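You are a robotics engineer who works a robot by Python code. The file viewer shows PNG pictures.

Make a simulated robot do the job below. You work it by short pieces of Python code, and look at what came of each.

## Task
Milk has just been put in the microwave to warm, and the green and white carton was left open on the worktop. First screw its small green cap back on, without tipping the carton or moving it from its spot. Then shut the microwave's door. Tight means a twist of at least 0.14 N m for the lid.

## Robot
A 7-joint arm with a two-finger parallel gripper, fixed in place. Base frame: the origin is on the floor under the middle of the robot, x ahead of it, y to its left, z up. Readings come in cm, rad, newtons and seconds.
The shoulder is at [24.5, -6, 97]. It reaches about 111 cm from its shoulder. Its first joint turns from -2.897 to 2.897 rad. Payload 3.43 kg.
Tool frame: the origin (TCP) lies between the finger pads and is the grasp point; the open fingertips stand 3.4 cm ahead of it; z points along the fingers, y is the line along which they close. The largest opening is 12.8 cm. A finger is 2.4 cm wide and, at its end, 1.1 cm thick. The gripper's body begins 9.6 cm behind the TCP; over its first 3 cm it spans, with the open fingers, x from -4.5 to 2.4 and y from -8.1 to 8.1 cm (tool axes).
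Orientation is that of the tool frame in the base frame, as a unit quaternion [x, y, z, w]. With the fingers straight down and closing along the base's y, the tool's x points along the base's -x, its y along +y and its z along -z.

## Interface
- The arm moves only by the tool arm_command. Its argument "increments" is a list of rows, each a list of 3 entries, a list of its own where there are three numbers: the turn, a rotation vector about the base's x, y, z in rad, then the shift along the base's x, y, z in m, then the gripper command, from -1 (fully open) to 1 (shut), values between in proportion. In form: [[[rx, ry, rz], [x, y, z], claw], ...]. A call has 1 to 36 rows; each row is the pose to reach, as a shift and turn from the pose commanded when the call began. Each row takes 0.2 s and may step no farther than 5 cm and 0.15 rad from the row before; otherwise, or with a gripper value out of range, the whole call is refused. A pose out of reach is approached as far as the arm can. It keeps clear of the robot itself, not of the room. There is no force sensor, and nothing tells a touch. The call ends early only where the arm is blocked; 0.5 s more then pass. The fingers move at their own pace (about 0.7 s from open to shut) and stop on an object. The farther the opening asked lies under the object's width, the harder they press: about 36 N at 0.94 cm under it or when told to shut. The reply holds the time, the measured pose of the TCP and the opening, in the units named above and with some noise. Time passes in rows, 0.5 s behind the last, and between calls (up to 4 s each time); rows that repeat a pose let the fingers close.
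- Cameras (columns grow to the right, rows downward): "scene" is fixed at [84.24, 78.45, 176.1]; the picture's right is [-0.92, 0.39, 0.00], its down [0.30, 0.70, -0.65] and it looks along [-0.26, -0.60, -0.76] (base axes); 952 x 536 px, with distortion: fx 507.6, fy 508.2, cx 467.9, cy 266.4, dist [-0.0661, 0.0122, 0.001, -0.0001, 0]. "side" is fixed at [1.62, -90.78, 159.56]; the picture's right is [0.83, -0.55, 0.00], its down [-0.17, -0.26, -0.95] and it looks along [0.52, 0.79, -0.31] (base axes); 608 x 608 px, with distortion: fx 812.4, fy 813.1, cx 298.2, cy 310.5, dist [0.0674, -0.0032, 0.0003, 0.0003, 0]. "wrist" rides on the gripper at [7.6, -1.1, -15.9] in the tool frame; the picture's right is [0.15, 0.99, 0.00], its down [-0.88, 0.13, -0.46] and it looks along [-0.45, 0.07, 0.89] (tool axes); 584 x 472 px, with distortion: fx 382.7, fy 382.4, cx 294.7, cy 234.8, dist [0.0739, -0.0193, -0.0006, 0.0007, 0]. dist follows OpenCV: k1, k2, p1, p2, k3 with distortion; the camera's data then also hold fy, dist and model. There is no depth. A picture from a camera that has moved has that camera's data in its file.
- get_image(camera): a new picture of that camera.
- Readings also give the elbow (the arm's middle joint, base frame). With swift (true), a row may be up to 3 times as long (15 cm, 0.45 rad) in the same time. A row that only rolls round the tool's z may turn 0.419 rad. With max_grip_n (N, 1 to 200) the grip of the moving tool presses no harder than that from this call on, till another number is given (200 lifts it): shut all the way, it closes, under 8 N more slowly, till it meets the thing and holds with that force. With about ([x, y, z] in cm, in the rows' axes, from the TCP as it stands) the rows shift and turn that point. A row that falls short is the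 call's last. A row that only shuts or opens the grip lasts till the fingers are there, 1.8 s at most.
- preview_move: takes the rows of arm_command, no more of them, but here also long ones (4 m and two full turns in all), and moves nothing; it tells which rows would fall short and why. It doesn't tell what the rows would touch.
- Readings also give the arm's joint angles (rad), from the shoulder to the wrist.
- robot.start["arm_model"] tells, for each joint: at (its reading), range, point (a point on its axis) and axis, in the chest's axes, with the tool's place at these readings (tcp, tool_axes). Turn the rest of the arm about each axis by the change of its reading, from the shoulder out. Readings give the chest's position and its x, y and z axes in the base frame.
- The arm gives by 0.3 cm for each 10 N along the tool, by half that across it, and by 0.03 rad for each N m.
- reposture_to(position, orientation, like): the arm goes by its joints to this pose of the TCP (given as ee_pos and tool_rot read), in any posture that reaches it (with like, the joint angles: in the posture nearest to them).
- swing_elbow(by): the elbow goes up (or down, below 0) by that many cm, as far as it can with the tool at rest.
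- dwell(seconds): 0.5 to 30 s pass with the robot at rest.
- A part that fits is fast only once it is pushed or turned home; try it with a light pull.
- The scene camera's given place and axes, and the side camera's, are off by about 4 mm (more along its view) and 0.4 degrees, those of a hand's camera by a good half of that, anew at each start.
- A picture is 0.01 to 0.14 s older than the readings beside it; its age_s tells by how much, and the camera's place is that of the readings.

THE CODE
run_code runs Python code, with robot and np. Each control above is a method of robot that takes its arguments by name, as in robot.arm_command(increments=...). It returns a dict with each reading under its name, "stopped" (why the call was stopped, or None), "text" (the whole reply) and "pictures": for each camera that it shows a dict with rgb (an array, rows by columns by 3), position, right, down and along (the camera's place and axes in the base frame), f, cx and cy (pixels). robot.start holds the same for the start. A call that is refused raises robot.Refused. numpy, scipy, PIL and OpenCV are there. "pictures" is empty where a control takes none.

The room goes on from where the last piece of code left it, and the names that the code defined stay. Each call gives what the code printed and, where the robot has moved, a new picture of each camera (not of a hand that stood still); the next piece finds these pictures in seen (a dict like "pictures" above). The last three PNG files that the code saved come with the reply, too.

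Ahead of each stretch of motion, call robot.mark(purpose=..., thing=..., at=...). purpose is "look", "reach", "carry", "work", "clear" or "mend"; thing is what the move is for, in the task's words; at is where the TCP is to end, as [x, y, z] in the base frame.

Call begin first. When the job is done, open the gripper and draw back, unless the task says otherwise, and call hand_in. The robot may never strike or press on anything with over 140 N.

Request:
begin()

```text
The code runs in /workdir/runs/start0.
t: 0.0
ee_pos: [40.67, 25.89, 133.96]
tool_rot: [0.0, 1.0, 0.001, 0.0]
opening: 12.8
joint angles: [-0.963, -0.136, 0.164, 1.377, 0.033, 1.894, 1.096]
elbow: [22.8, -7.46, 142.91]
chest position: [25.83, 0.02, 96.66]
chest axes: [[0.9999, -0.0002, -0.0136], [0.0002, 1.0, 0.0], [0.0136, 0.0, 0.9999]]
at 0 s; pictures: scene, wrist, side
```

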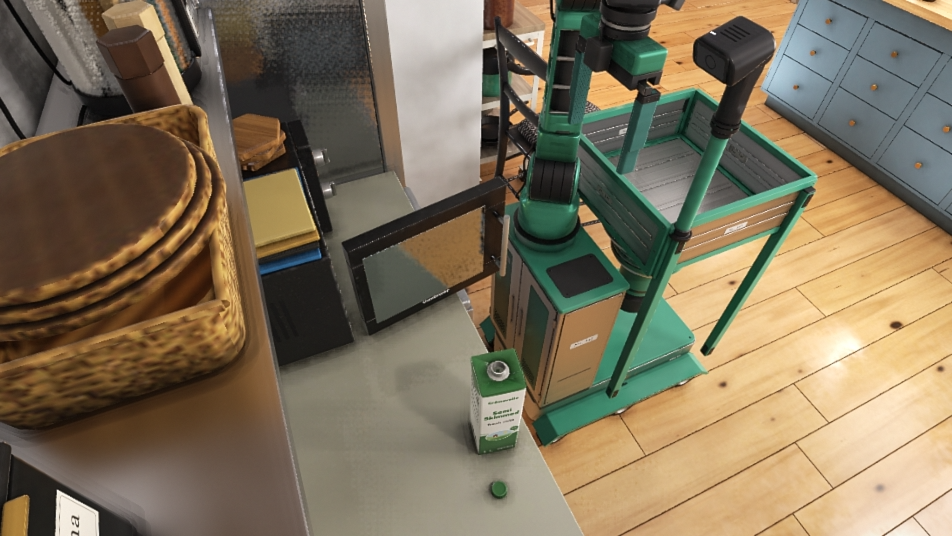

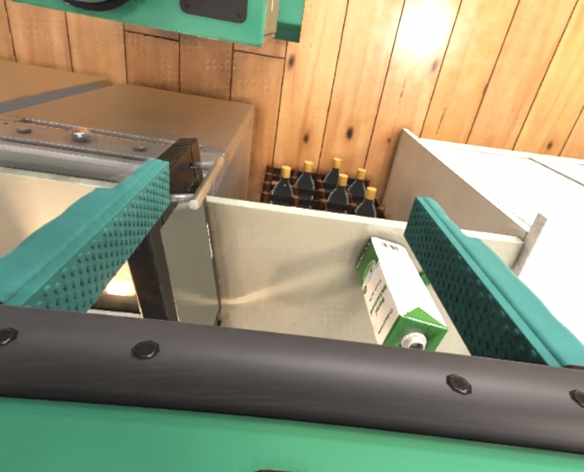

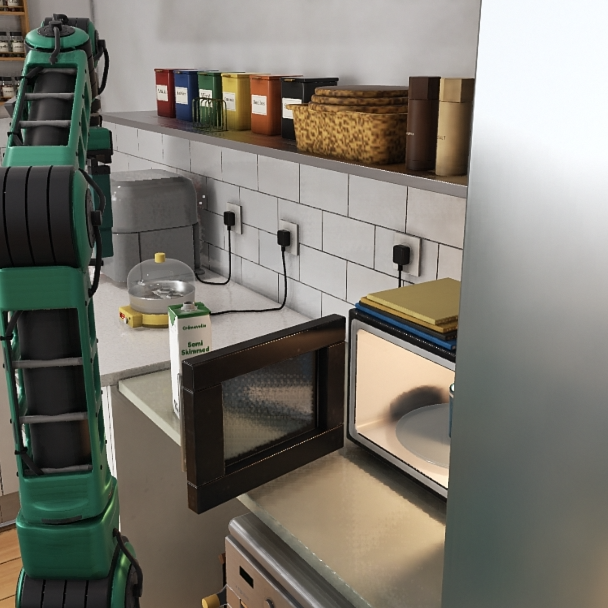

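```python
import json, cv2
from PIL import Image
S=robot.start
print(S.keys())
for k,v in S.items():
    if k not in('pictures','text'): print(k,v)
for n,p in S['pictures'].items():
    print(n,{k:(v if k!='rgb' else v.shape) for k,v in p.items()})
def crop(p,box,sc,name):
    im=Image.fromarray(p['rgb']).crop(box); im=im.resize((im.width*sc,im.height*sc),Image.BICUBIC); im.save(name)
crop(S['pictures']['scene'],(440,330,560,520),6,'a.png')
crop(S['pictures']['side'],(140,270,260,440),6,'b.png')
crop(S['pictures']['wrist'],(330,200,480,370),6,'c.png')
```

```text
dict_keys(['stopped', 'text', 't', 'ee_pos', 'tool_rot', 'opening', 'joint angles', 'elbow', 'chest position', 'chest axes', 'pictures', 'arm_model'])
stopped None
t 0.0
ee_pos [40.67, 25.89, 133.96]
tool_rot [0.0, 1.0, 0.001, 0.0]
opening 12.8
joint angles [-0.963, -0.136, 0.164, 1.377, 0.033, 1.894, 1.096]
elbow [22.8, -7.46, 142.91]
chest position [25.83, 0.02, 96.66]
chest axes [[0.9999, -0.0002, -0.0136], [0.0002, 1.0, 0.0], [0.0136, 0.0, 0.9999]]
arm_model {'at': [-0.96325, -0.13683, 0.16476, 1.37759, 0.03281, 1.89298, 1.09607], 'range': [[-2.86234, 2.86234], [-1.46608, 2.05949], [-2.56563, 2.56563], [0.03491, 2.56563], [-1.46608, 1.46608], [-2.00713, 2.00713], [-3.00197, 3.00197]], 'point': [[-1.12, -6.0, -14.65], [-1.33, -6.0, 0.35], [-2.58, -7.53, 13.88], [-3.75, -7.4, 46.03], [8.13, 18.71, 60.36], [11.8, 25.98, 63.19], [11.99, 25.99, 56.19]], 'axis': [[0.0136, 0.0, -0.9999], [-0.821, 0.5708, -0.0112], [-0.0914, -0.112, 0.9895], [-0.9023, 0.4297, -0.0347], [0.1706, 0.2819, -0.9442], [-0.8889, 0.4575, -0.024], [0.0271, 0.0004, -0.9996]], 'slides': [False, False, False, False, False, False, False], 'tcp': [12.48, 25.99, 38.1], 'tool_axes': [[-0.9996, 0.0004, -0.0271], [0.0004, 1.0, 0.0004], [0.0271, 0.0004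, -0.9996]]}
scene {'position': array([ 84.24,  78.45, 176.1 ]), 'right': array([-0.9194,  0.3933,  0.    ]), 'down': array([ 0.2976,  0.6956, -0.6538]), 'along': array([-0.2572, -0.6011, -0.7566]), 'f': 507.6, 'cx': 467.9, 'cy': 266.4, 'fy': 508.2, 'dist': array([-0.0661,  0.0122,  0.001 , -0.0001,  0.    ]), 'model': 'radial', 'age_s': 0.079, 'rgb': (536, 952, 3)}
wrist {'position': array([ 33.02,  24.83, 149.86]), 'right': array([-0.1462,  0.9892,  0.0019]), 'down': array([0.8809, 0.1294, 0.4553]), 'along': array([ 0.4501,  0.0681, -0.8904]), 'f': 382.7, 'cx': 294.7, 'cy': 234.8, 'fy': 382.4, 'dist': array([ 0.0739, -0.0193, -0.0006,  0.0007,  0.    ]), 'model': 'radial', 'age_s': 0.099, 'rgb': (472, 584, 3)}
side {'position': array([  1.62, -90.78, 159.56]), 'right': array([ 0.835 , -0.5503,  0.    ]), 'down': array([-0.1717, -0.2605, -0.9501]), 'along': array([ 0.5228,  0.7933, -0.312 ]), 'f': 812.4, 'cx': 298.2, 'cy': 310.5, 'fy': 813.1, 'dist': array([ 0.0674, -0.0032,  0.0003,  0.0003,  0.    ]), 'model': 'radial', 'age_s': 0.065, 'rgb': (608, 608, 3)}
at 0 s; pictures: a.png, b.png, c.png
```

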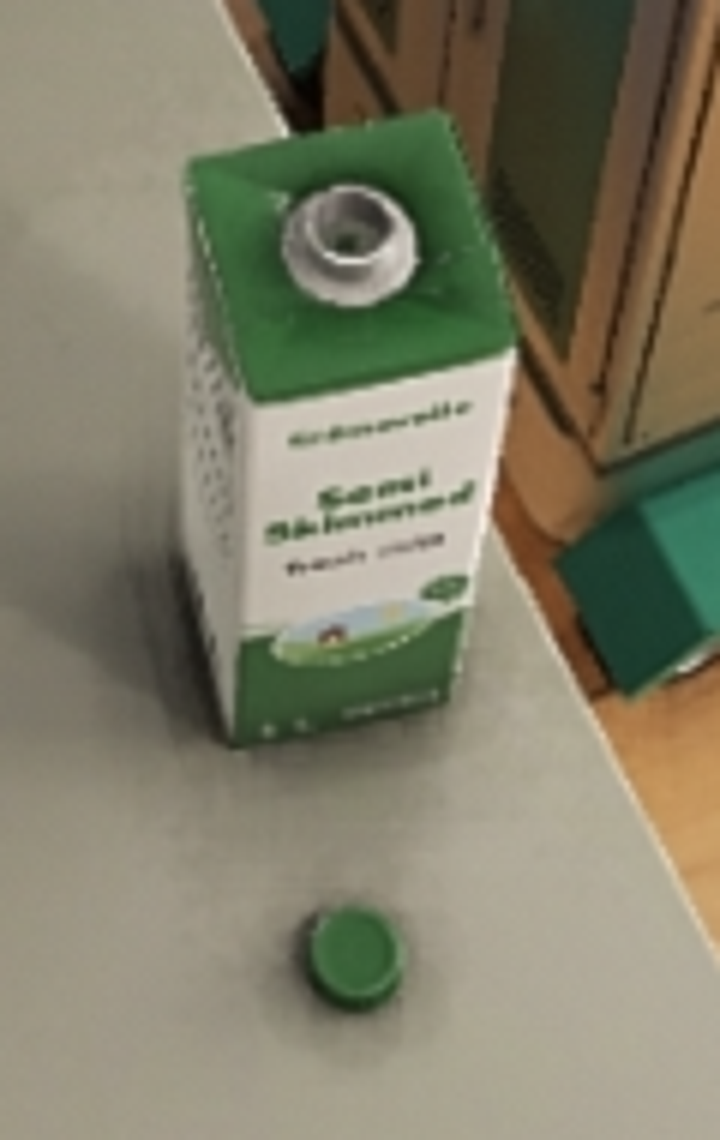

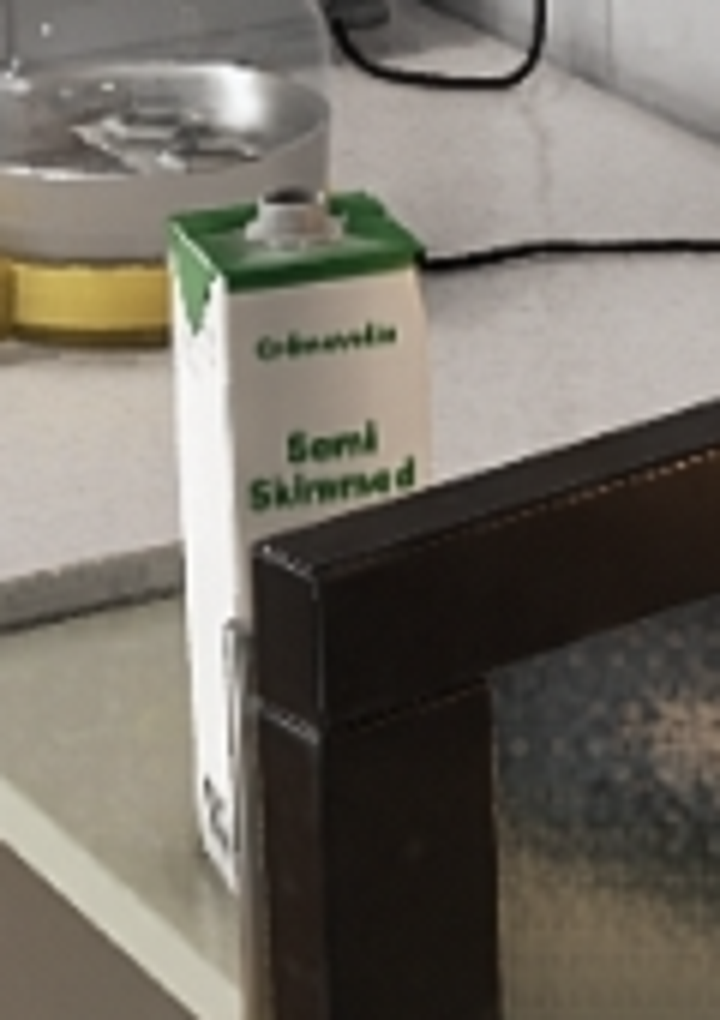

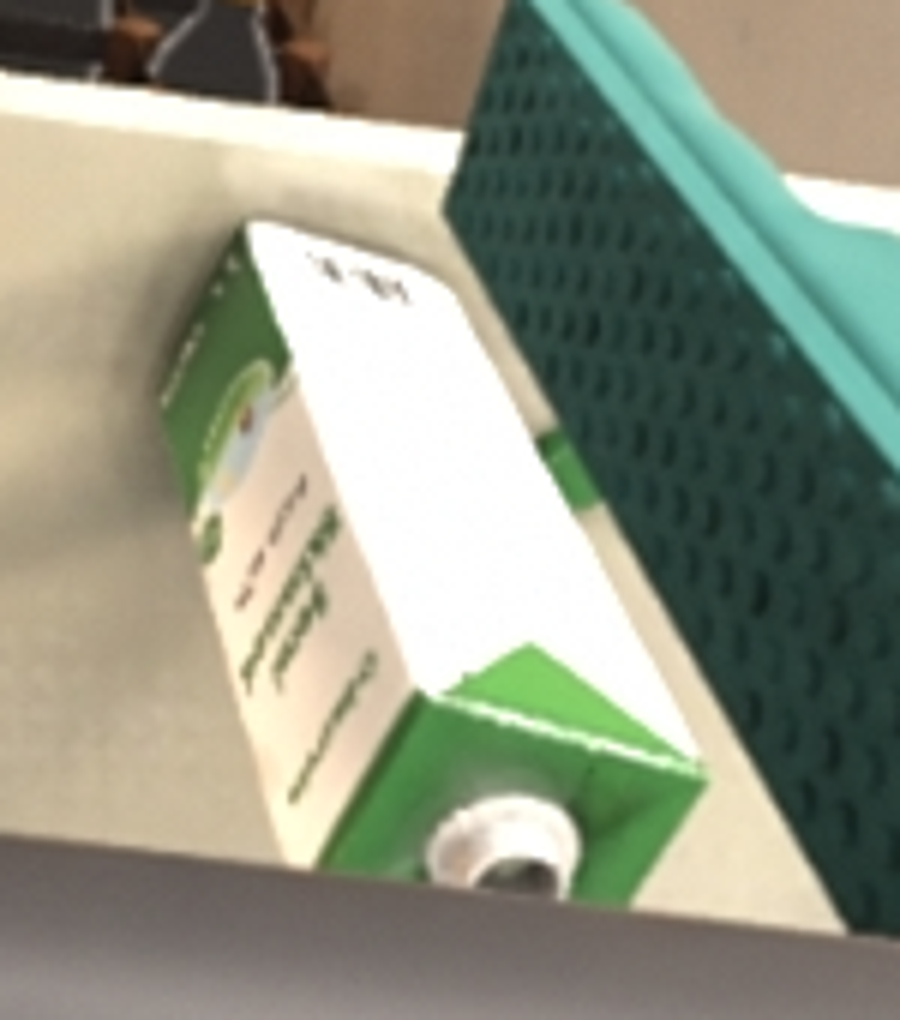

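```python
from scipy.spatial.transform import Rotation as Rot
from scipy.optimize import least_squares
def KM(p): return np.array([[p['f'],0,p['cx']],[0,p['fy'],p['cy']],[0,0,1.]])
def RM(p): return np.array([p['right'],p['down'],p['along']],float)
def ray(p,uv):
    x=cv2.undistortPointsIter(np.array([[uv]],float),KM(p),np.array(p['dist'],float),None,None,(3,50,1e-9))[0,0]
    d=RM(p).T@np.array([x[0],x[1],1]); return np.array(p['position'],float),d/np.linalg.norm(d)
def proj(p,X):
    X=np.atleast_2d(np.array(X,float)); c=(X-p['position'])@RM(p).T
    return cv2.projectPoints(c,np.zeros(3),np.zeros(3),KM(p),np.array(p['dist'],float))[0][:,0]
def tri(*obs):
    A=np.zeros((3,3));b=np.zeros(3);rs=[]
    for p,uv in obs:
        o,d=ray(p,uv);M=np.eye(3)-np.outer(d,d);A+=M;b+=M@o;rs.append((o,M))
    X=np.linalg.solve(A,b); return X.round(2),[round(float(np.linalg.norm(M@(X-o))),2) for o,M in rs]
def onz(p,uv,z):
    o,d=ray(p,uv); return (o+d*(z-o[2])/d[2]).round(2)
P0=S['pictures'];sc,sd,wr=P0['scene'],P0['side'],P0['wrist']
a=lambda x,y:(440+x/6-.5,330+y/6-.5)
b=lambda x,y:(140+x/6-.5,270+y/6-.5)
c=lambda x,y:(330+x/6-.5,200+y/6-.5)
print('neck top',tri((sc,a(350,223)),(sd,b(293,197))))
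print('corner -x-y',tri((sc,a(447,110)),(sd,b(222,272)),(wr,c(425,692))))
print('corner -x+y',tri((sc,a(517,340)),(sd,b(168,217)),(wr,c(706,770))))
print('corner +x-y',tri((sc,a(188,160)),(sd,b(424,250))))
print('corner +x+y',tri((sc,a(250,398)),(sd,b(368,193))))
print('bottom -x+y',tri((sc,a(450,705)),(wr,c(445,280)),(sd,b(200,850))))
for z in (86,88,90,92):
    print(z,'botcorner',onz(sc,a(233,748),z),onz(sc,a(450,705),z),onz(wr,c(247,222),z),onz(wr,c(160,405),z),'cap',onz(sc,a(357,950),z+1.5))
crop(sc,(320,160,540,360),5,'a.png')
crop(sd,(160,290,400,530),4,'b.png')
crop(wr,(100,120,260,340),5,'c.png')
```

```text
neck top (array([ 66.21,  46.43, 111.93]), [0.3, 0.3])
corner -x-y (array([ 62.28,  43.41, 110.62]), [0.63, 0.38, 0.51])
corner -x+y (array([ 63.49,  49.86, 110.53]), [0.47, 0.3, 0.42])
corner +x-y (array([ 68.82,  42.6 , 110.68]), [0.37, 0.37])
corner +x+y (array([ 70.06,  49.03, 110.69]), [0.39, 0.39])
bottom -x+y (array([63.57, 50.02, 88.  ]), [0.47, 0.38, 0.17])
86 botcorner [69.33 48.37 86.  ] [62.8  49.75 86.  ] [63.59 43.84 86.  ] [70.55 42.63 86.  ] cap [68.71 55.54 87.5 ]
88 botcorner [69.67 49.04 88.  ] [63.28 50.39 88.  ] [62.63 43.25 88.  ] [69.38 42.07 88.  ] cap [69.07 56.06 89.5 ]
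90 botcorner [70.  49.7 90. ] [63.75 51.03 90.  ] [61.68 42.65 90.  ] [68.2  41.51 90.  ] cap [69.42 56.57 91.5 ]
92 botcorner [70.33 50.37 92.  ] [64.23 51.66 92.  ] [60.72 42.06 92.  ] [67.03 40.96 92.  ] cap [69.77 57.09 93.5 ]
at 0 s; pictures: a.png, b.png, c.png
```

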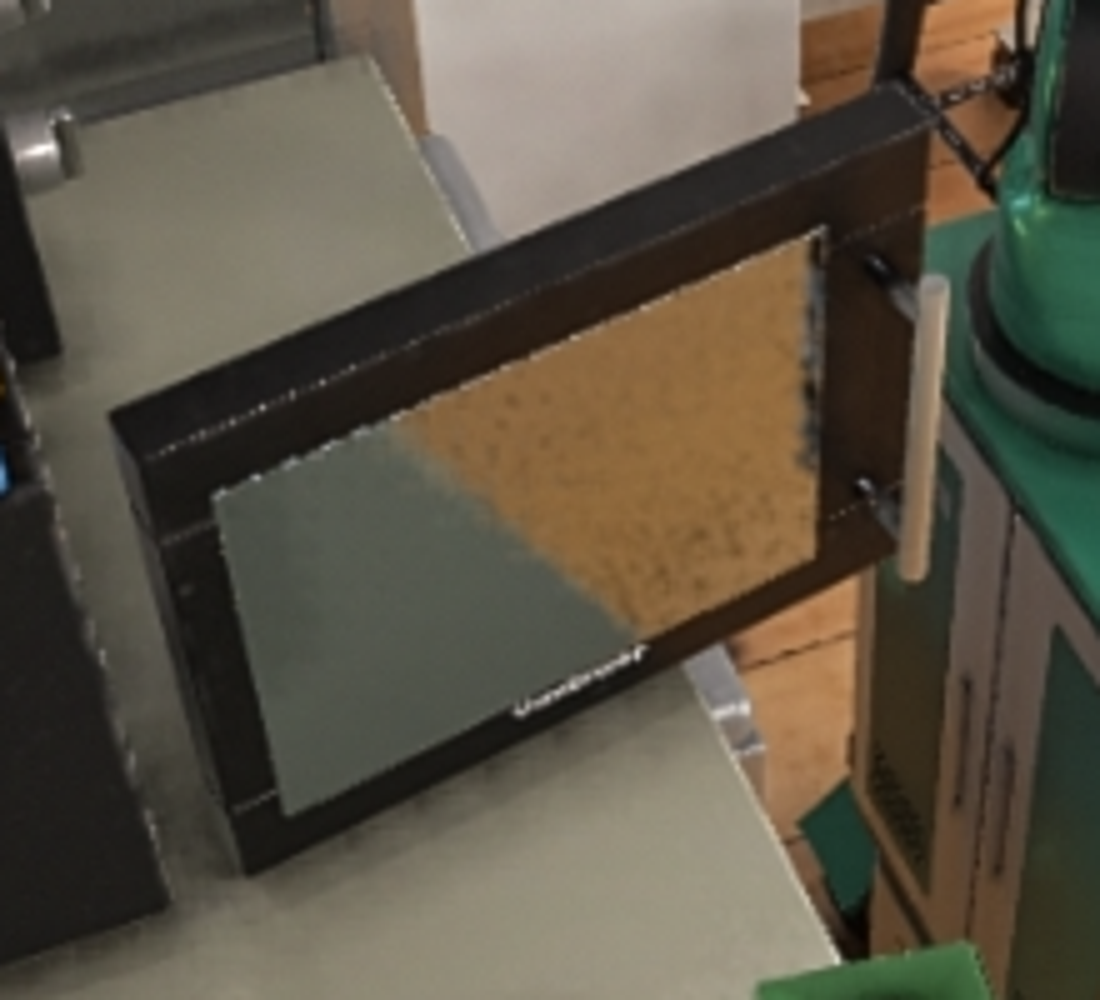

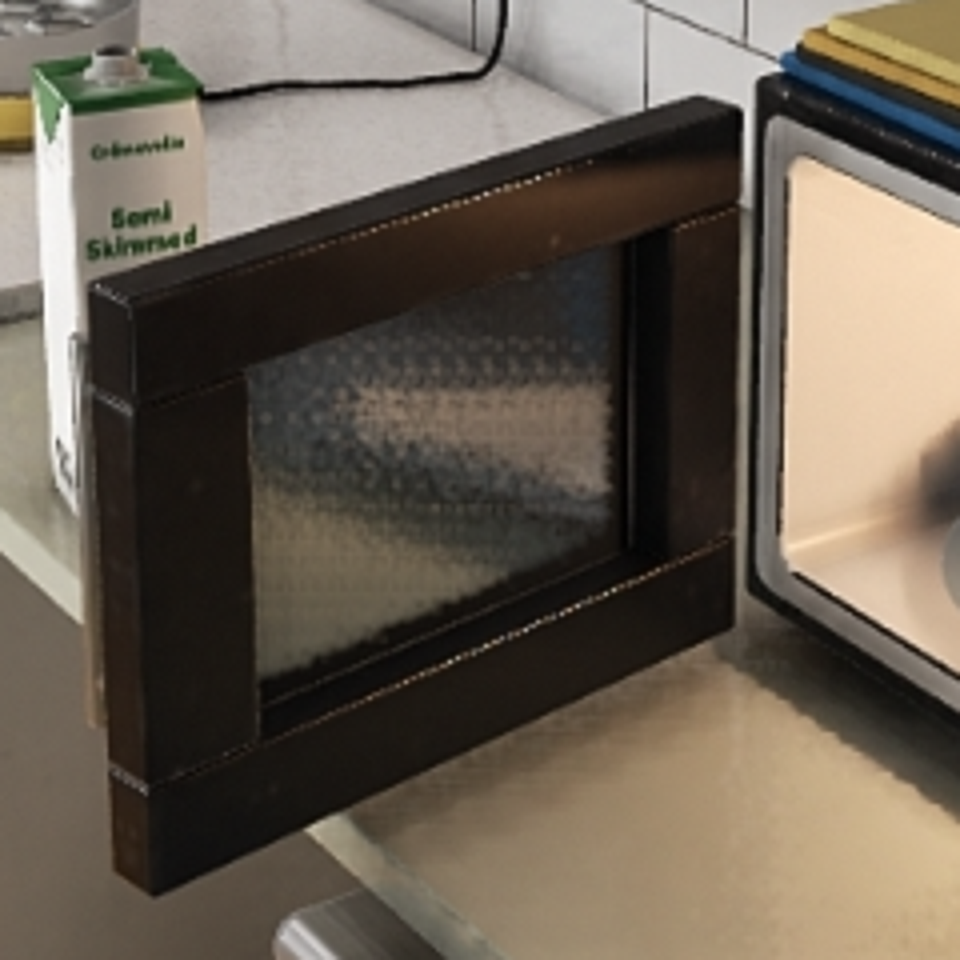

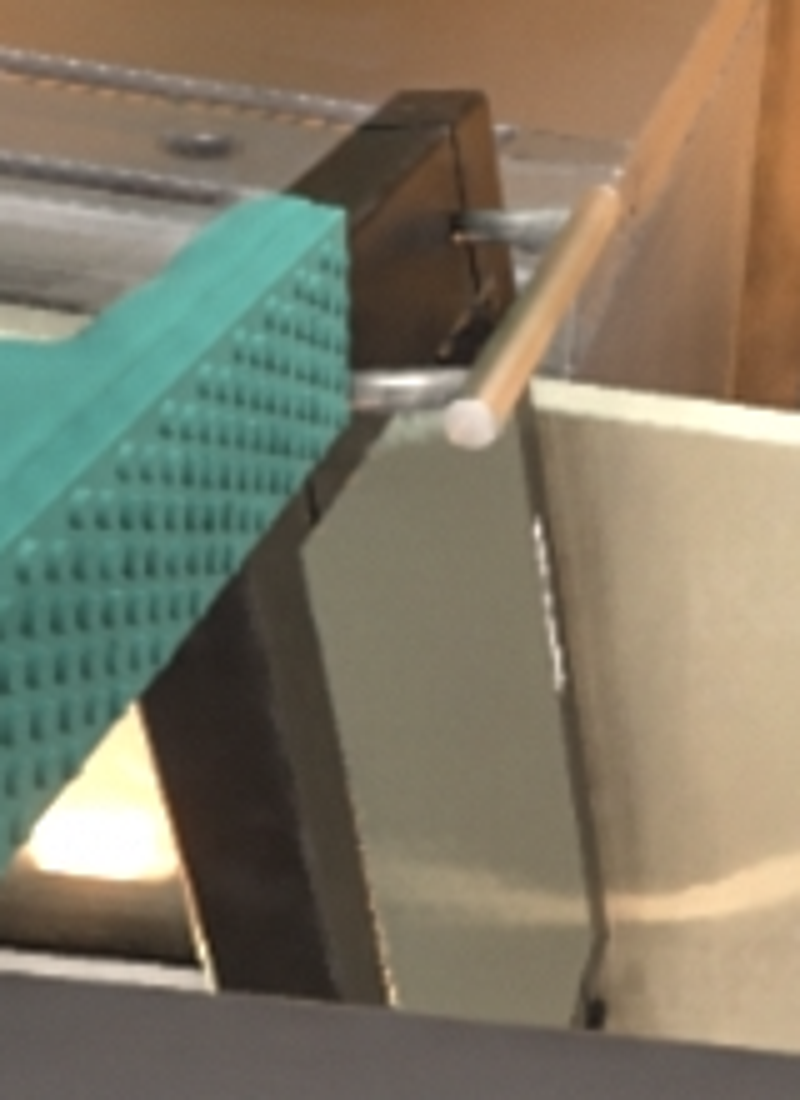

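```python
a=lambda x,y:(320+x/5-.5,160+y/5-.5)
b=lambda x,y:(160+x/4-.5,290+y/4-.5)
c=lambda x,y:(100+x/5-.5,120+y/5-.5)
print('door free top outer',tri((sc,a(930,122)),(sd,b(90,287))))
print('door free top inner',tri((sc,a(895,80)),(sd,b(132,303))))
print('door hinge top outer',tri((sc,a(145,458)),(sd,b(697,95))))
print('door hinge top inner',tri((sc,a(108,412)),(sd,b(742,108))))
print('door free bottom outer',tri((wr,c(487,92)),(sd,b(115,872))))
print('door free bottom inner',tri((wr,c(400,92)),(sd,b(153,895))))
print('handle top',tri((sc,a(935,282)),(wr,c(470,425)),(sd,b(78,337))))
print('handle bot',tri((sc,a(912,577)),(wr,c(605,192)),(sd,b(97,725))))
print('hinge bot outer',tri((sc,a(247,875)),(wr,c(607,935))))
print('mw top corner',tri((sc,(327,257)),(sd,b(757,80))))
print('mw bot corner',tri((sc,a(168,905)),(sd,b(750,590))))
for z in (88,89,90):
    print(z,'edge',onz(sc,(582,535),z),onz(sc,a(700,690),z),onz(sc,a(370,57),z),onz(wr,(210,197),z),onz(wr,(520,238),z),onz(sd,(120,381),z),onz(sd,(240,497),z))
crop(sc,(200,60,420,380),3,'a.png')
crop(sd,(60,60,500,440),2,'b.png')
crop(sc,(470,340,530,510),6,'c.png')
```

```text
door free top outer (array([ 49.09,  13.37, 114.46]), [0.32, 0.32])
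door free top inner (array([ 49.41,  10.75, 114.61]), [0.43, 0.43])
door hinge top outer (array([ 80.52,  18.45, 114.66]), [0.47, 0.47])
door hinge top inner (array([ 81.12,  15.91, 114.66]), [0.44, 0.44])
door free bottom outer (array([48.78, 12.1 , 90.38]), [0.02, 0.02])
door free bottom inner (array([49.14,  9.54, 90.57]), [0.03, 0.03])
handle top (array([ 50.48,  16.94, 110.67]), [0.71, 0.68, 0.2])
handle bot (array([50.42, 17.03, 93.58]), [0.72, 0.71, 0.39])
hinge bot outer (array([80.67, 17.94, 89.51]), [0.54, 0.54])
mw top corner (array([ 83.99,  18.51, 114.75]), [0.33, 0.33])
mw bot corner (array([84.1 , 18.56, 89.76]), [0.41, 0.41])
88 edge [59.79 67.66 88.  ] [59.49 15.96 88.  ] [ 59.46 -31.51  88.  ] [59.18 14.07 88.  ] [59.1  69.41 88.  ] [60.72 71.04 88.  ] [58.97 13.79 88.  ]
89 edge [60.07 67.78 89.  ] [59.77 16.67 89.  ] [ 59.75 -30.26  89.  ] [58.76 14.25 89.  ] [58.68 68.69 89.  ] [59.9  68.77 89.  ] [58.17 12.32 89.  ]
90 edge [60.35 67.9  90.  ] [60.05 17.38 90.  ] [ 60.03 -29.01  90.  ] [58.33 14.42 90.  ] [58.26 67.97 90.  ] [59.07 66.51 90.  ] [57.36 10.86 90.  ]
at 0 s; pictures: a.png, b.png, c.png
```

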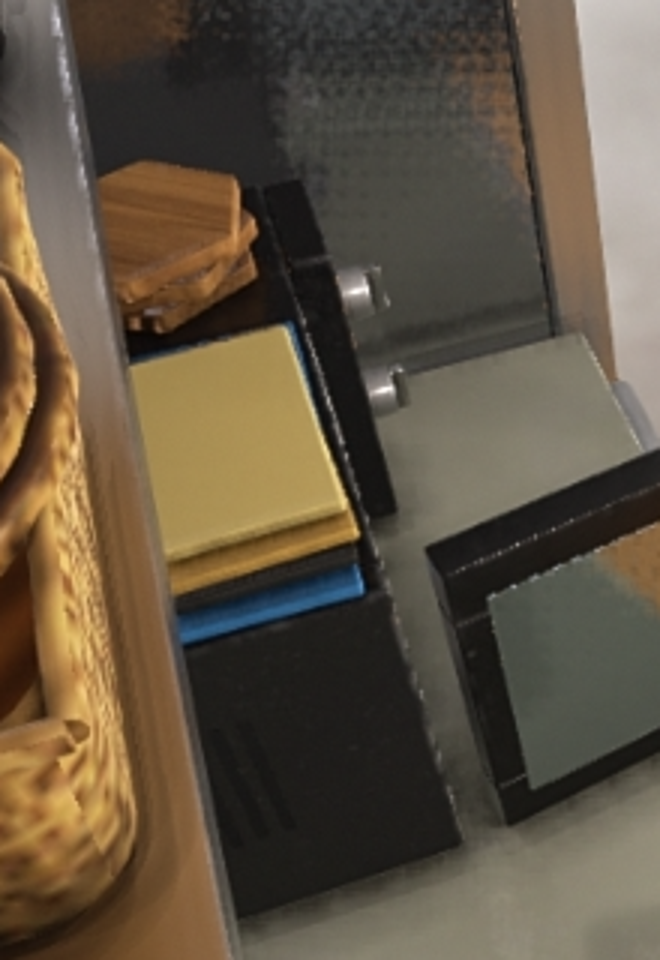

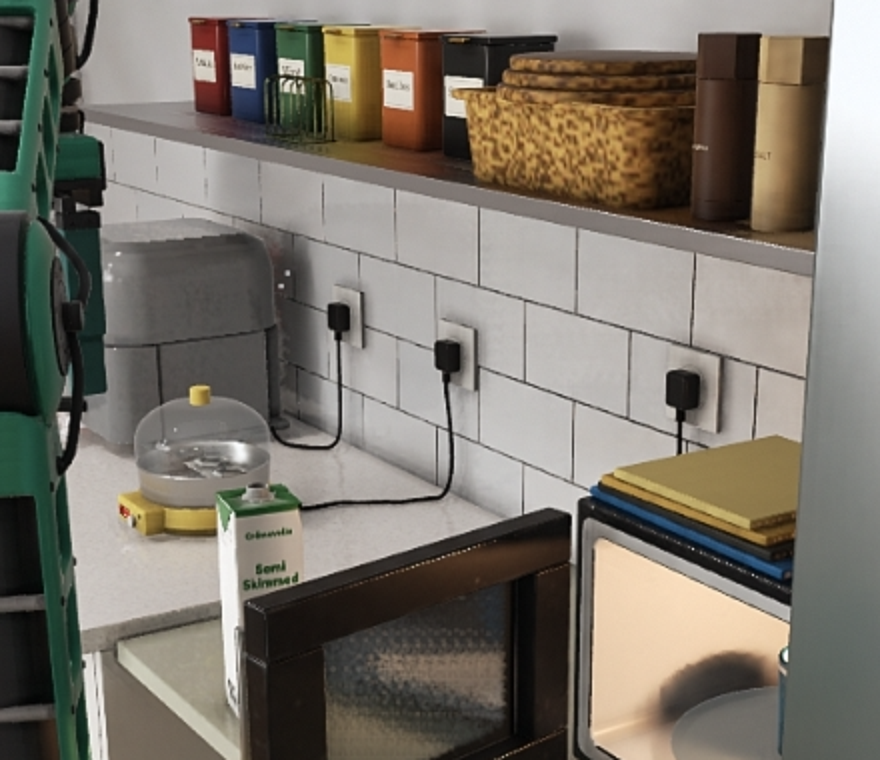

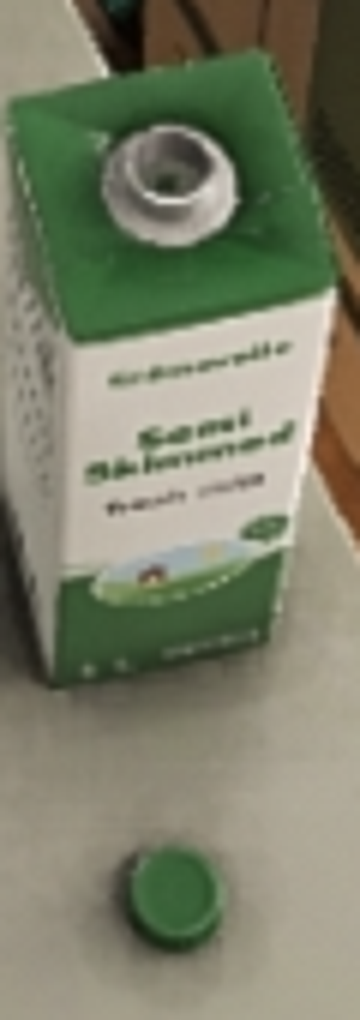

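```python
def toolR(q): return Rot.from_quat(q).as_matrix()
def overlay(p,pts,box,scl,name,lines=()):
    im=Image.fromarray(p['rgb']).crop(box); im=np.array(im.resize((im.width*scl,im.height*scl),Image.BICUBIC))
    f=lambda X:[tuple(int(round(v)) for v in ((u+.5-np.array(box[:2]))*scl)) for u in proj(p,X)]
    if len(pts):
        for u in f(pts): cv2.circle(im,u,3,(255,0,0),-1)
    for L in lines:
        u=f(L)
        for i in range(len(u)-1): cv2.line(im,u[i],u[i+1],(255,0,255),1,cv2.LINE_AA)
    Image.fromarray(im).save(name)
T=np.array(S['ee_pos']);R=toolR(S['tool_rot'])
tp=lambda L:T+np.array(L,float)@R.T
box=[[-4.5,-8.1,-9.6],[2.4,-8.1,-9.6],[2.4,8.1,-9.6],[-4.5,8.1,-9.6],[-4.5,-8.1,-9.6]]
tips=[[sx*1.2,sy*6.4,3.4] for sx in(-1,1) for sy in(-1,1)]
circ=lambda r,z:[[r*np.cos(t),r*np.sin(t),z] for t in np.linspace(0,2*np.pi,40)]
overlay(sc,tp(tips+[[0,0,0],[7.6,-1.1,-15.9]]),(560,0,720,200),5,'a.png',[tp(box),tp(circ(4.5,-18))])
overlay(sd,tp(tips+[[0,0,0],[7.6,-1.1,-15.9]]),(0,0,160,300),3,'b.png',[tp(box),tp(circ(4.5,-18))])
overlay(wr,tp(tips+[[0,0,0]]),(0,0,584,472),2,'c.png',[tp(box)])
# shelf edge
def plane(p,u1,u2):
    o,d1=ray(p,u1);_,d2=ray(p,u2);n=np.cross(d1,d2);n/=np.linalg.norm(n);return n,n@o
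n1,k1=plane(sc,(222,60),(305,535));n2,k2=plane(sd,(105,113),(467,186))
for y in(-10,20,50,70): print(y,np.linalg.solve(np.array([n1,n2,[0,1,0]]),[k1,k2,y]))
```

```text
-10 [ 89.98192489 -10.         139.06914097]
20 [ 90.42154809  20.         139.06929401]
50 [ 90.86117129  50.         139.06944705]
70 [ 91.15425343  70.         139.06954907]
at 0 s; pictures: a.png, b.png, c.png
```

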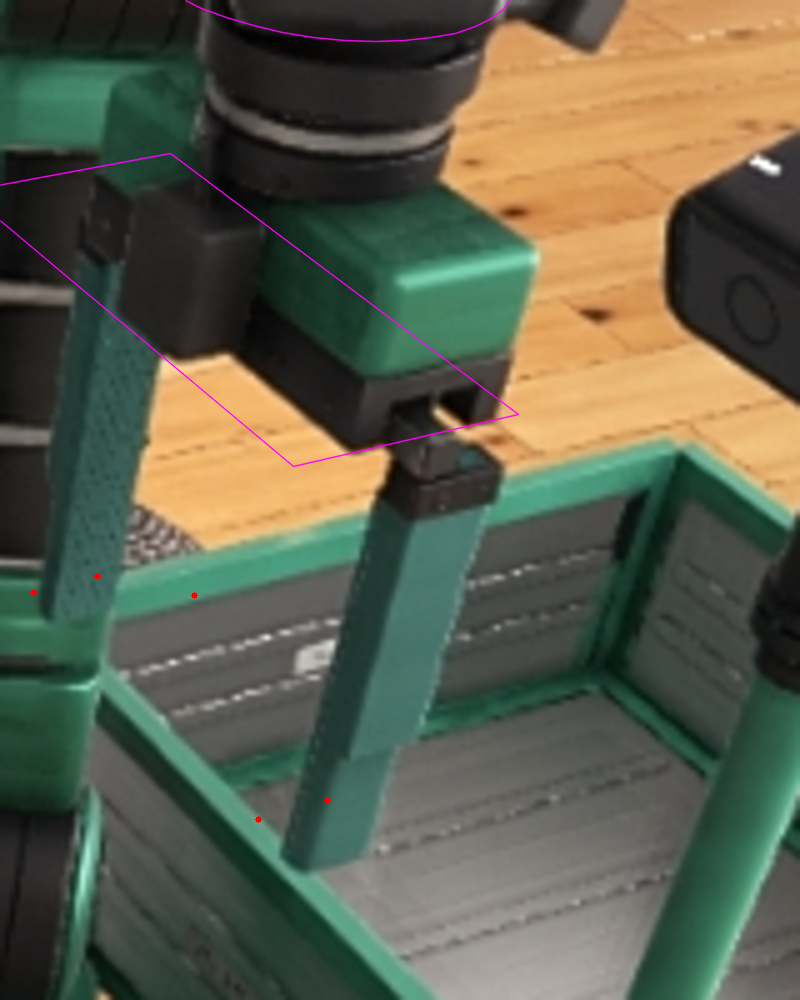

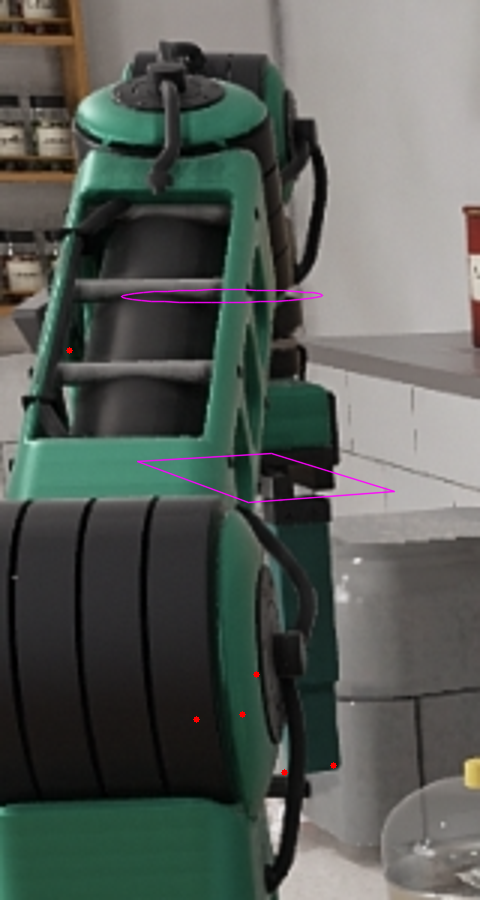

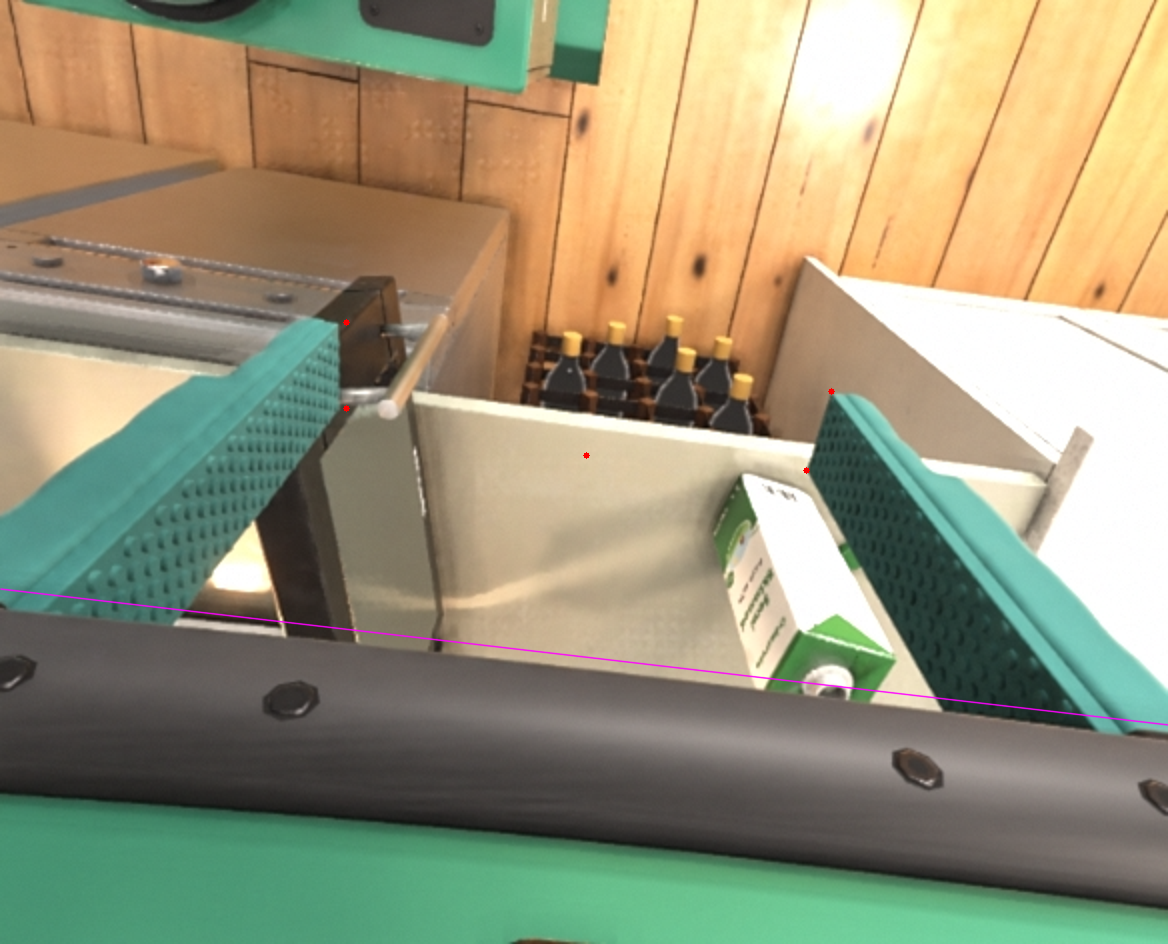

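```python
AM=S['arm_model']
CP=np.array(S['chest position']);CA=np.array(S['chest axes']).T
def fk(q):
    Rm=np.eye(3);t=np.zeros(3);pts=[]
    for i in range(7):
        ax=np.array(AM['axis'][i]);ax/=np.linalg.norm(ax);p=np.array(AM['point'][i])
        pts.append(CP+CA@(Rm@p+t))
        Ri=Rot.from_rotvec(ax*(q[i]-AM['at'][i])).as_matrix()
        t=t+Rm@(p-Ri@p);Rm=Rm@Ri
    return CP+CA@(Rm@np.array(AM['tcp'])+t),CA@Rm@np.array(AM['tool_axes']).T,np.array(pts)
print(fk(S['joint angles']))
def down(yaw):  # tool x at yaw (deg), fingers down
    y=np.radians(yaw);x=np.array([np.cos(y),np.sin(y),0]);z=np.array([0,0,-1.]);return np.array([x,np.cross(z,x),z]).T
claw=lambda w:float(np.clip(1-w/6.4,-1,1))
cmd={'p':np.array(S['ee_pos'],float),'R':toolR(S['tool_rot']),'g':-1.0}
def rows_of(poses):
    return [[Rot.from_matrix(Rm@cmd['R'].T).as_rotvec().tolist(),((np.array(p)-cmd['p'])/100).tolist(),float(g)] for p,Rm,g in poses]
def steps(poses):
    P=[cmd['p']]+[np.array(p[0]) for p in poses];Q=[cmd['R']]+[p[1] for p in poses]
    return round(max(np.linalg.norm(P[i+1]-P[i]) for i in range(len(poses))),2),round(max(Rot.from_matrix(Q[i+1]@Q[i].T).magnitude() for i in range(len(poses))),3)
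LOG=[]
def show(r):
    Rm=toolR(r['tool_rot'])
    print('t',r['t'],'stopped',r['stopped'],'pos',r['ee_pos'],'cmd',cmd['p'].round(2),'yaw',round(np.degrees(np.arctan2(Rm[1,0],Rm[0,0])),2),'zaxis',Rm[:,2].round(4),'rot err',Rot.from_matrix(Rm@cmd['R'].T).as_rotvec().round(4),'open',r['opening'],'q',r['joint angles'],'elbow',r['elbow'])
def go(poses,**kw):
    r=robot.arm_command(increments=rows_of(poses),**kw)
    cmd.update(p=np.array(poses[-1][0],float),R=poses[-1][1],g=poses[-1][2]);LOG.append(r);show(r);return r
def ease(n,ramp=0.25):
    t=(np.arange(n)+.5)/n;v=np.minimum(1,np.minimum(t,1-t)/ramp);return np.cumsum(v)/v.sum()
def bez(ctrl,s):
    c=[np.array(x,float) for x in ctrl]
    while len(c)>1:c=[c[i]*(1-s)+c[i+1]*s for i in range(len(c)-1)]
    return c[0]
YAW=81.5
poses=[(bez([cmd['p'],[66,53.5,134],[69.3,56.6,120]],s),down(180+(YAW-180)*s),-1+(claw(6)+1)*s) for s in ease(16)]
print(steps(poses))
print(robot.preview_move(increments=rows_of(poses+[([69.2,56.3,91.7],down(YAW),0)])))
```

```text
(array([ 38.87518721,  25.99822243, 134.58025318]), array([[-9.99878053e-01,  1.71694403e-03,  1.26769774e-02],
       [ 1.69875399e-03,  9.99998540e-01, -5.87198029e-04],
       [-1.26781139e-02, -5.73772328e-04, -9.99879320e-01]]), array([[ 24.509672  ,  -5.979776  ,  82.026697  ],
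       [ 24.503693  ,  -5.97973251,  97.028053  ],
       [ 23.44355957,  -7.49998681, 110.575243  ],
       [ 22.72905722,  -7.34901304, 142.73825691],
       [ 34.83813423,  18.74791288, 156.8992226 ],
       [ 38.55720518,  26.01300087, 159.67726102],
       [ 38.64621354,  26.0160874 , 152.6752948 ]]))
(np.float64(5.12), 0.143)
{'stopped': None, 'text': 'would fall short: row 7, 8, 9, 10, 11, 12, 13, 14, 15, 16, 17 (row 7: joint 6 at its end (1 is at the shoulder); short by 2.3 cm and 0.07 rad; another posture of the arm reaches the last pose)', 'would fall short': 'row 7, 8, 9, 10, 11, 12, 13, 14, 15, 16, 17 (row 7: joint 6 at its end (1 is at the shoulder); short by 2.3 cm and 0.07 rad; another posture of the arm reaches the last pose)', 'pictures': {}}
at 0 s; pictures: scene, wrist, side
```

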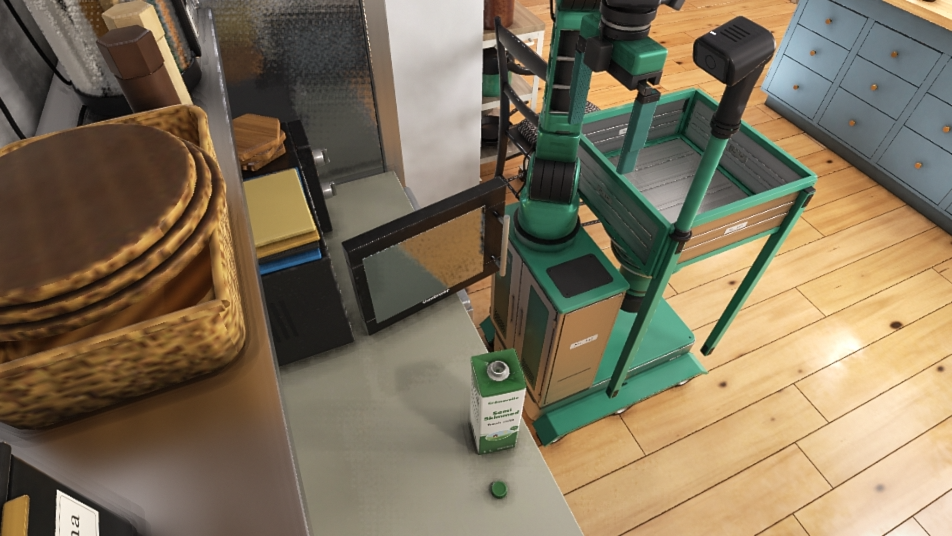

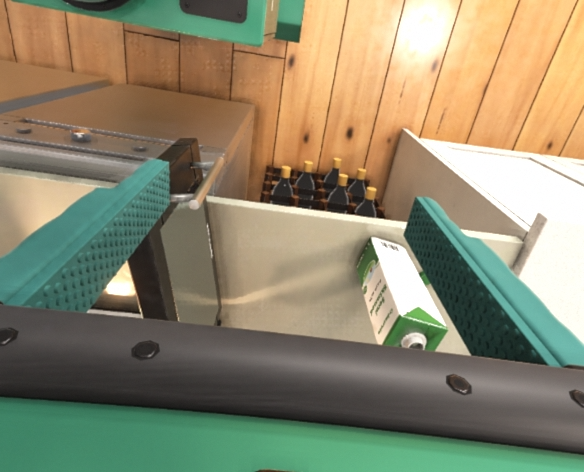

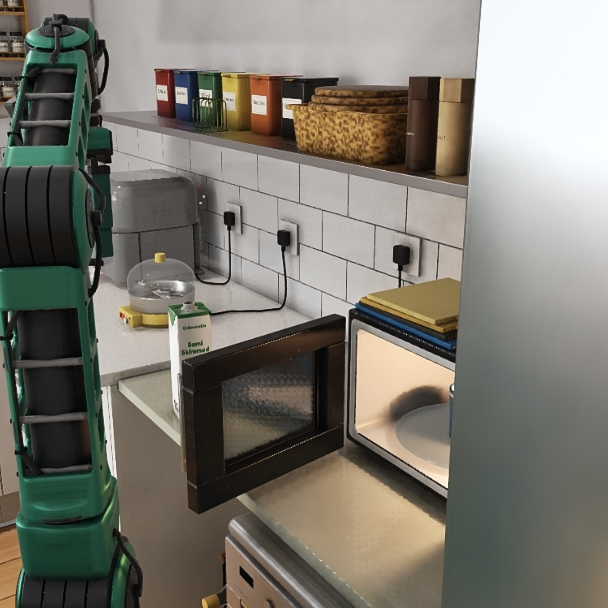

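```python
p1=[(bez([cmd['p'],[53,43,126],[60,53,117.5]],s),down(180+(120-180)*s),-1+(claw(8)+1)*s) for s in ease(12)]
p2=[(bez([p1[-1][0],[63,58,111],[69.2,56.6,106],[69.2,56.4,97]],s),down(120+(YAW-120)*min(1,s*1.5)),claw(5.5)) for s in ease(12)]
print(steps(p1+p2))
print(robot.preview_move(increments=rows_of(p1+p2+[([69.2,56.3,91.7],down(YAW),0)]))['text'])
pp=p1[2::3]+p2[2::3]+[([69.2,56.3,91.7],down(YAW),0),([68,56.3,104],down(YAW),0),([64,54,113],down(130),0),([64,50,117.5],down(200),0),([66.2,46.4,117.5],down(290),0),([66.2,46.4,117.5],down(380),0),([66.2,46.4,114.5],down(385),0)]+[([66.2,46.4,114.5],down(y),0) for y in (300,210,120,70,60,55,50,45)]
print(len(pp));print(robot.preview_move(increments=rows_of(pp))['text'])
```

```text
(np.float64(4.61), 0.116)
every row is in reach
23
every row is in reach
at 0 s; pictures: scene, wrist, side
```

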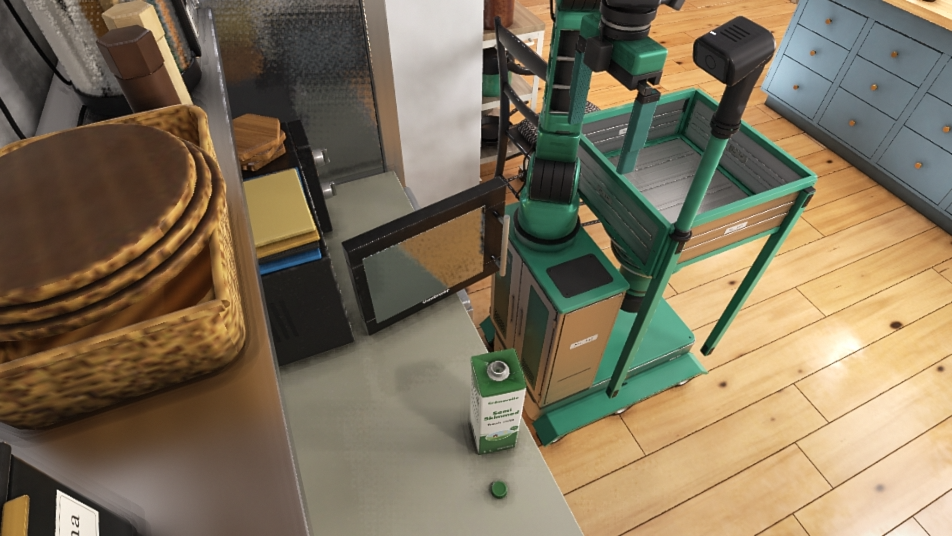

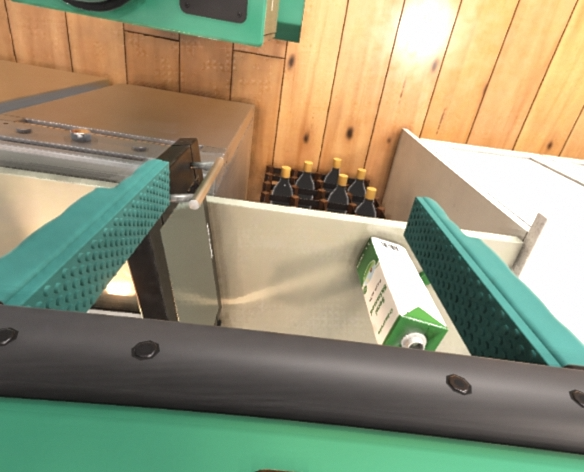

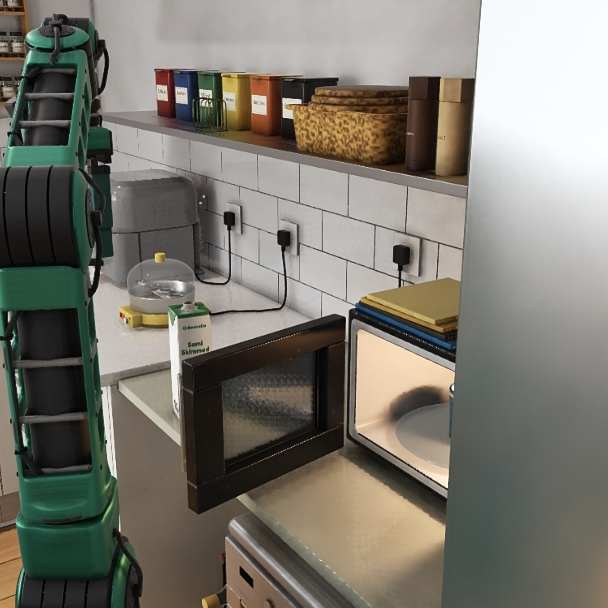

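```python
robot.mark(purpose="reach",thing="small green cap",at=[69.2,56.3,91.7])
r=go(p1)
print(fk(r['joint angles'])[0])
P1={k:robot.get_image(camera=k)['pictures'][k] for k in('scene','side','wrist')}
print({k:v for k,v in P1['wrist'].items() if k!='rgb'})
crop(P1['wrist'],(0,0,584,472),2,'a.png')
```

```text
t 4.2 stopped None pos [59.79, 53.2, 117.56] cmd [ 60.   53.  117.5] yaw 120.25 zaxis [-0.0047 -0.0042 -1.    ] rot err [-0.0042  0.0047  0.0044] open 8.0 q [-1.101, 0.595, -0.059, 0.803, 0.148, 1.745, 1.951] elbow [37.88, 19.58, 132.38]
[ 58.13913298  53.09241468 118.44011253]
{'position': array([ 55.02,  59.2 , 133.47]), 'right': array([ 0.7823,  0.6228, -0.0086]), 'down': array([ 0.5575, -0.6939,  0.4557]), 'along': array([ 0.2779, -0.3612, -0.8901]), 'f': 382.7, 'cx': 294.7, 'cy': 234.8, 'fy': 382.4, 'dist': array([ 0.0739, -0.0193, -0.0006,  0.0007,  0.    ]), 'model': 'radial', 'age_s': 0.084}
at 4 s; pictures: scene, wrist, side, a.png
```

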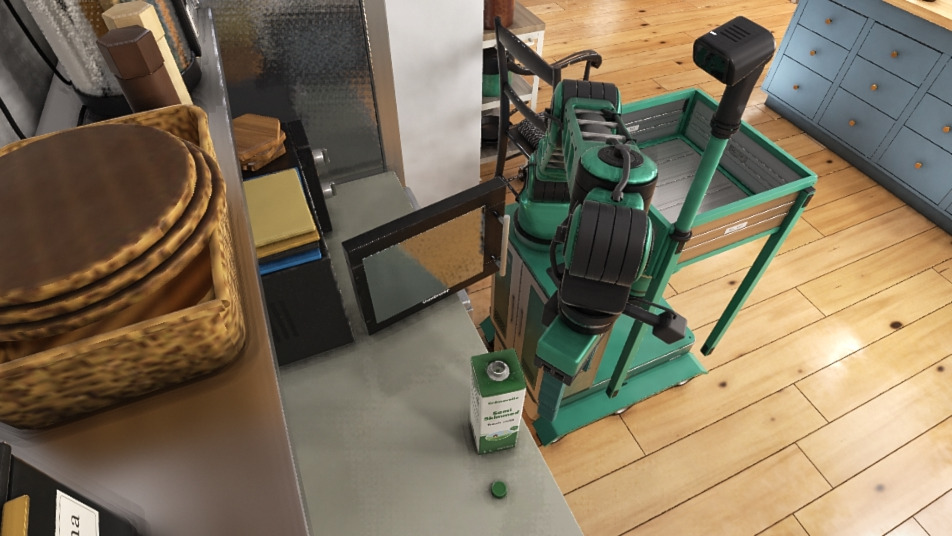

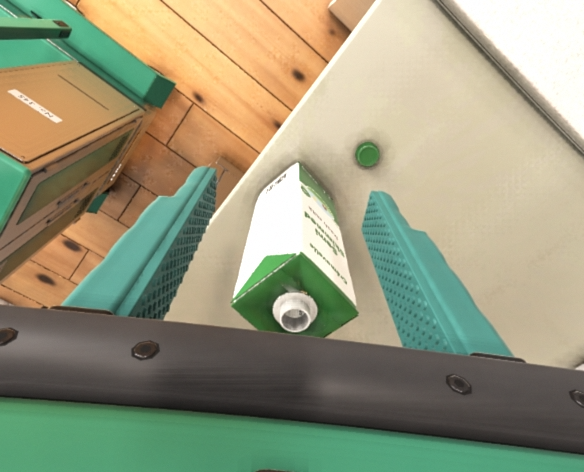

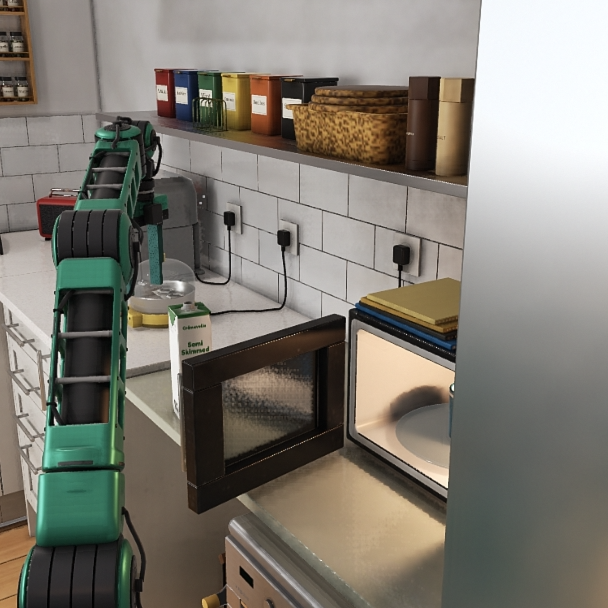

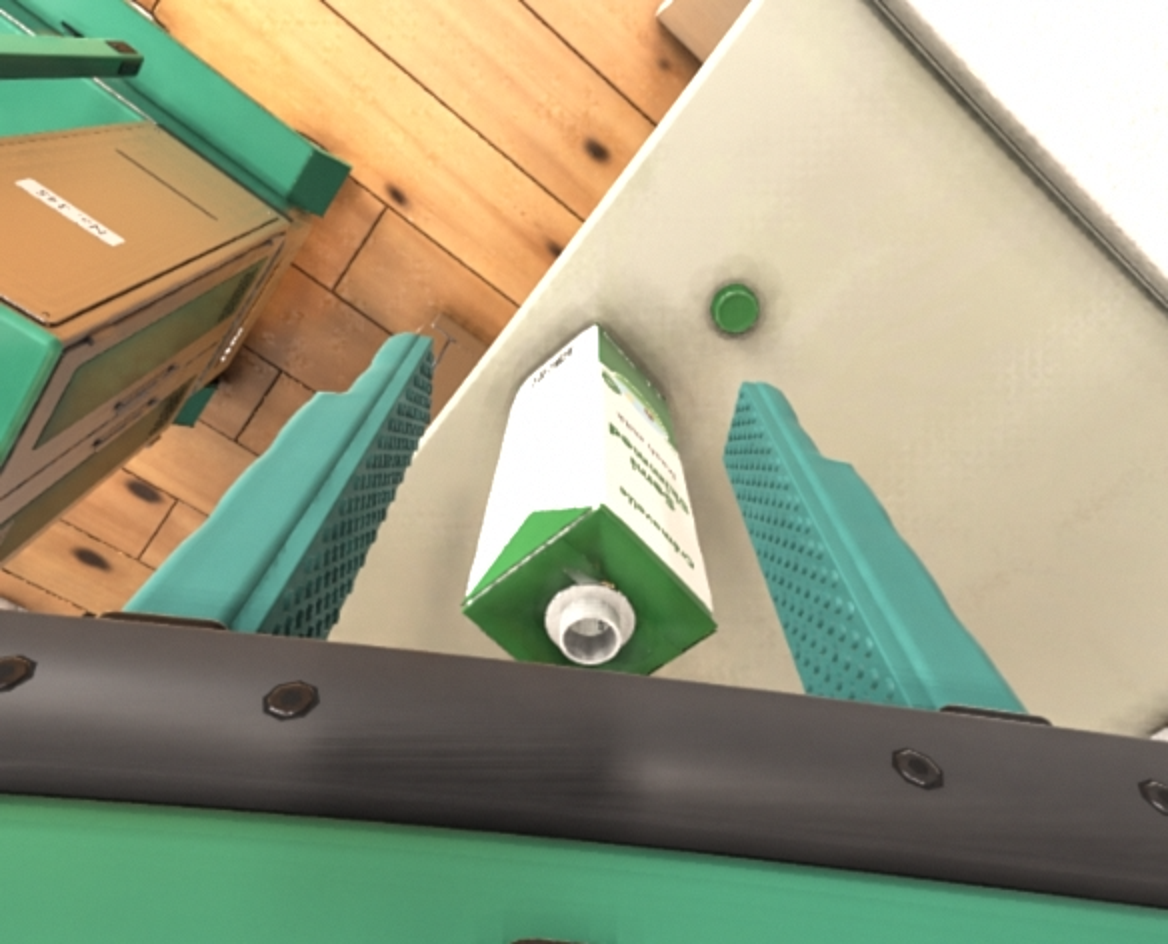

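```python
g=robot.get_image(camera='wrist');print({k:v for k,v in g.items() if k!='pictures'})
def avg(cam,n=6):
    ps=[robot.get_image(camera=cam)['pictures'][cam] for _ in range(n)]
    o=dict(ps[0]);o['rgb']=np.mean([p['rgb'] for p in ps],0).round().astype(np.uint8)
    for k in('position','right','down','along'):o[k]=np.mean([p[k] for p in ps],0)
    if cam=='wrist':print('cam pos spread',np.std([p['position'] for p in ps],0).round(3),np.std([p['along'] for p in ps],0).round(4))
    return o
P1={k:avg(k) for k in('scene','side','wrist')}
w1=P1['wrist']
crop(w1,(225,240,365,345),8,'a.png')
crop(w1,(280,130,400,240),8,'b.png')
crop(P1['side'],(135,260,225,340),10,'c.png')
```

```text
{'stopped': None, 'text': 'taken', 'taken': ''}
cam pos spread [0. 0. 0.] [0. 0. 0.]
at 4 s; pictures: a.png, b.png, c.png
```

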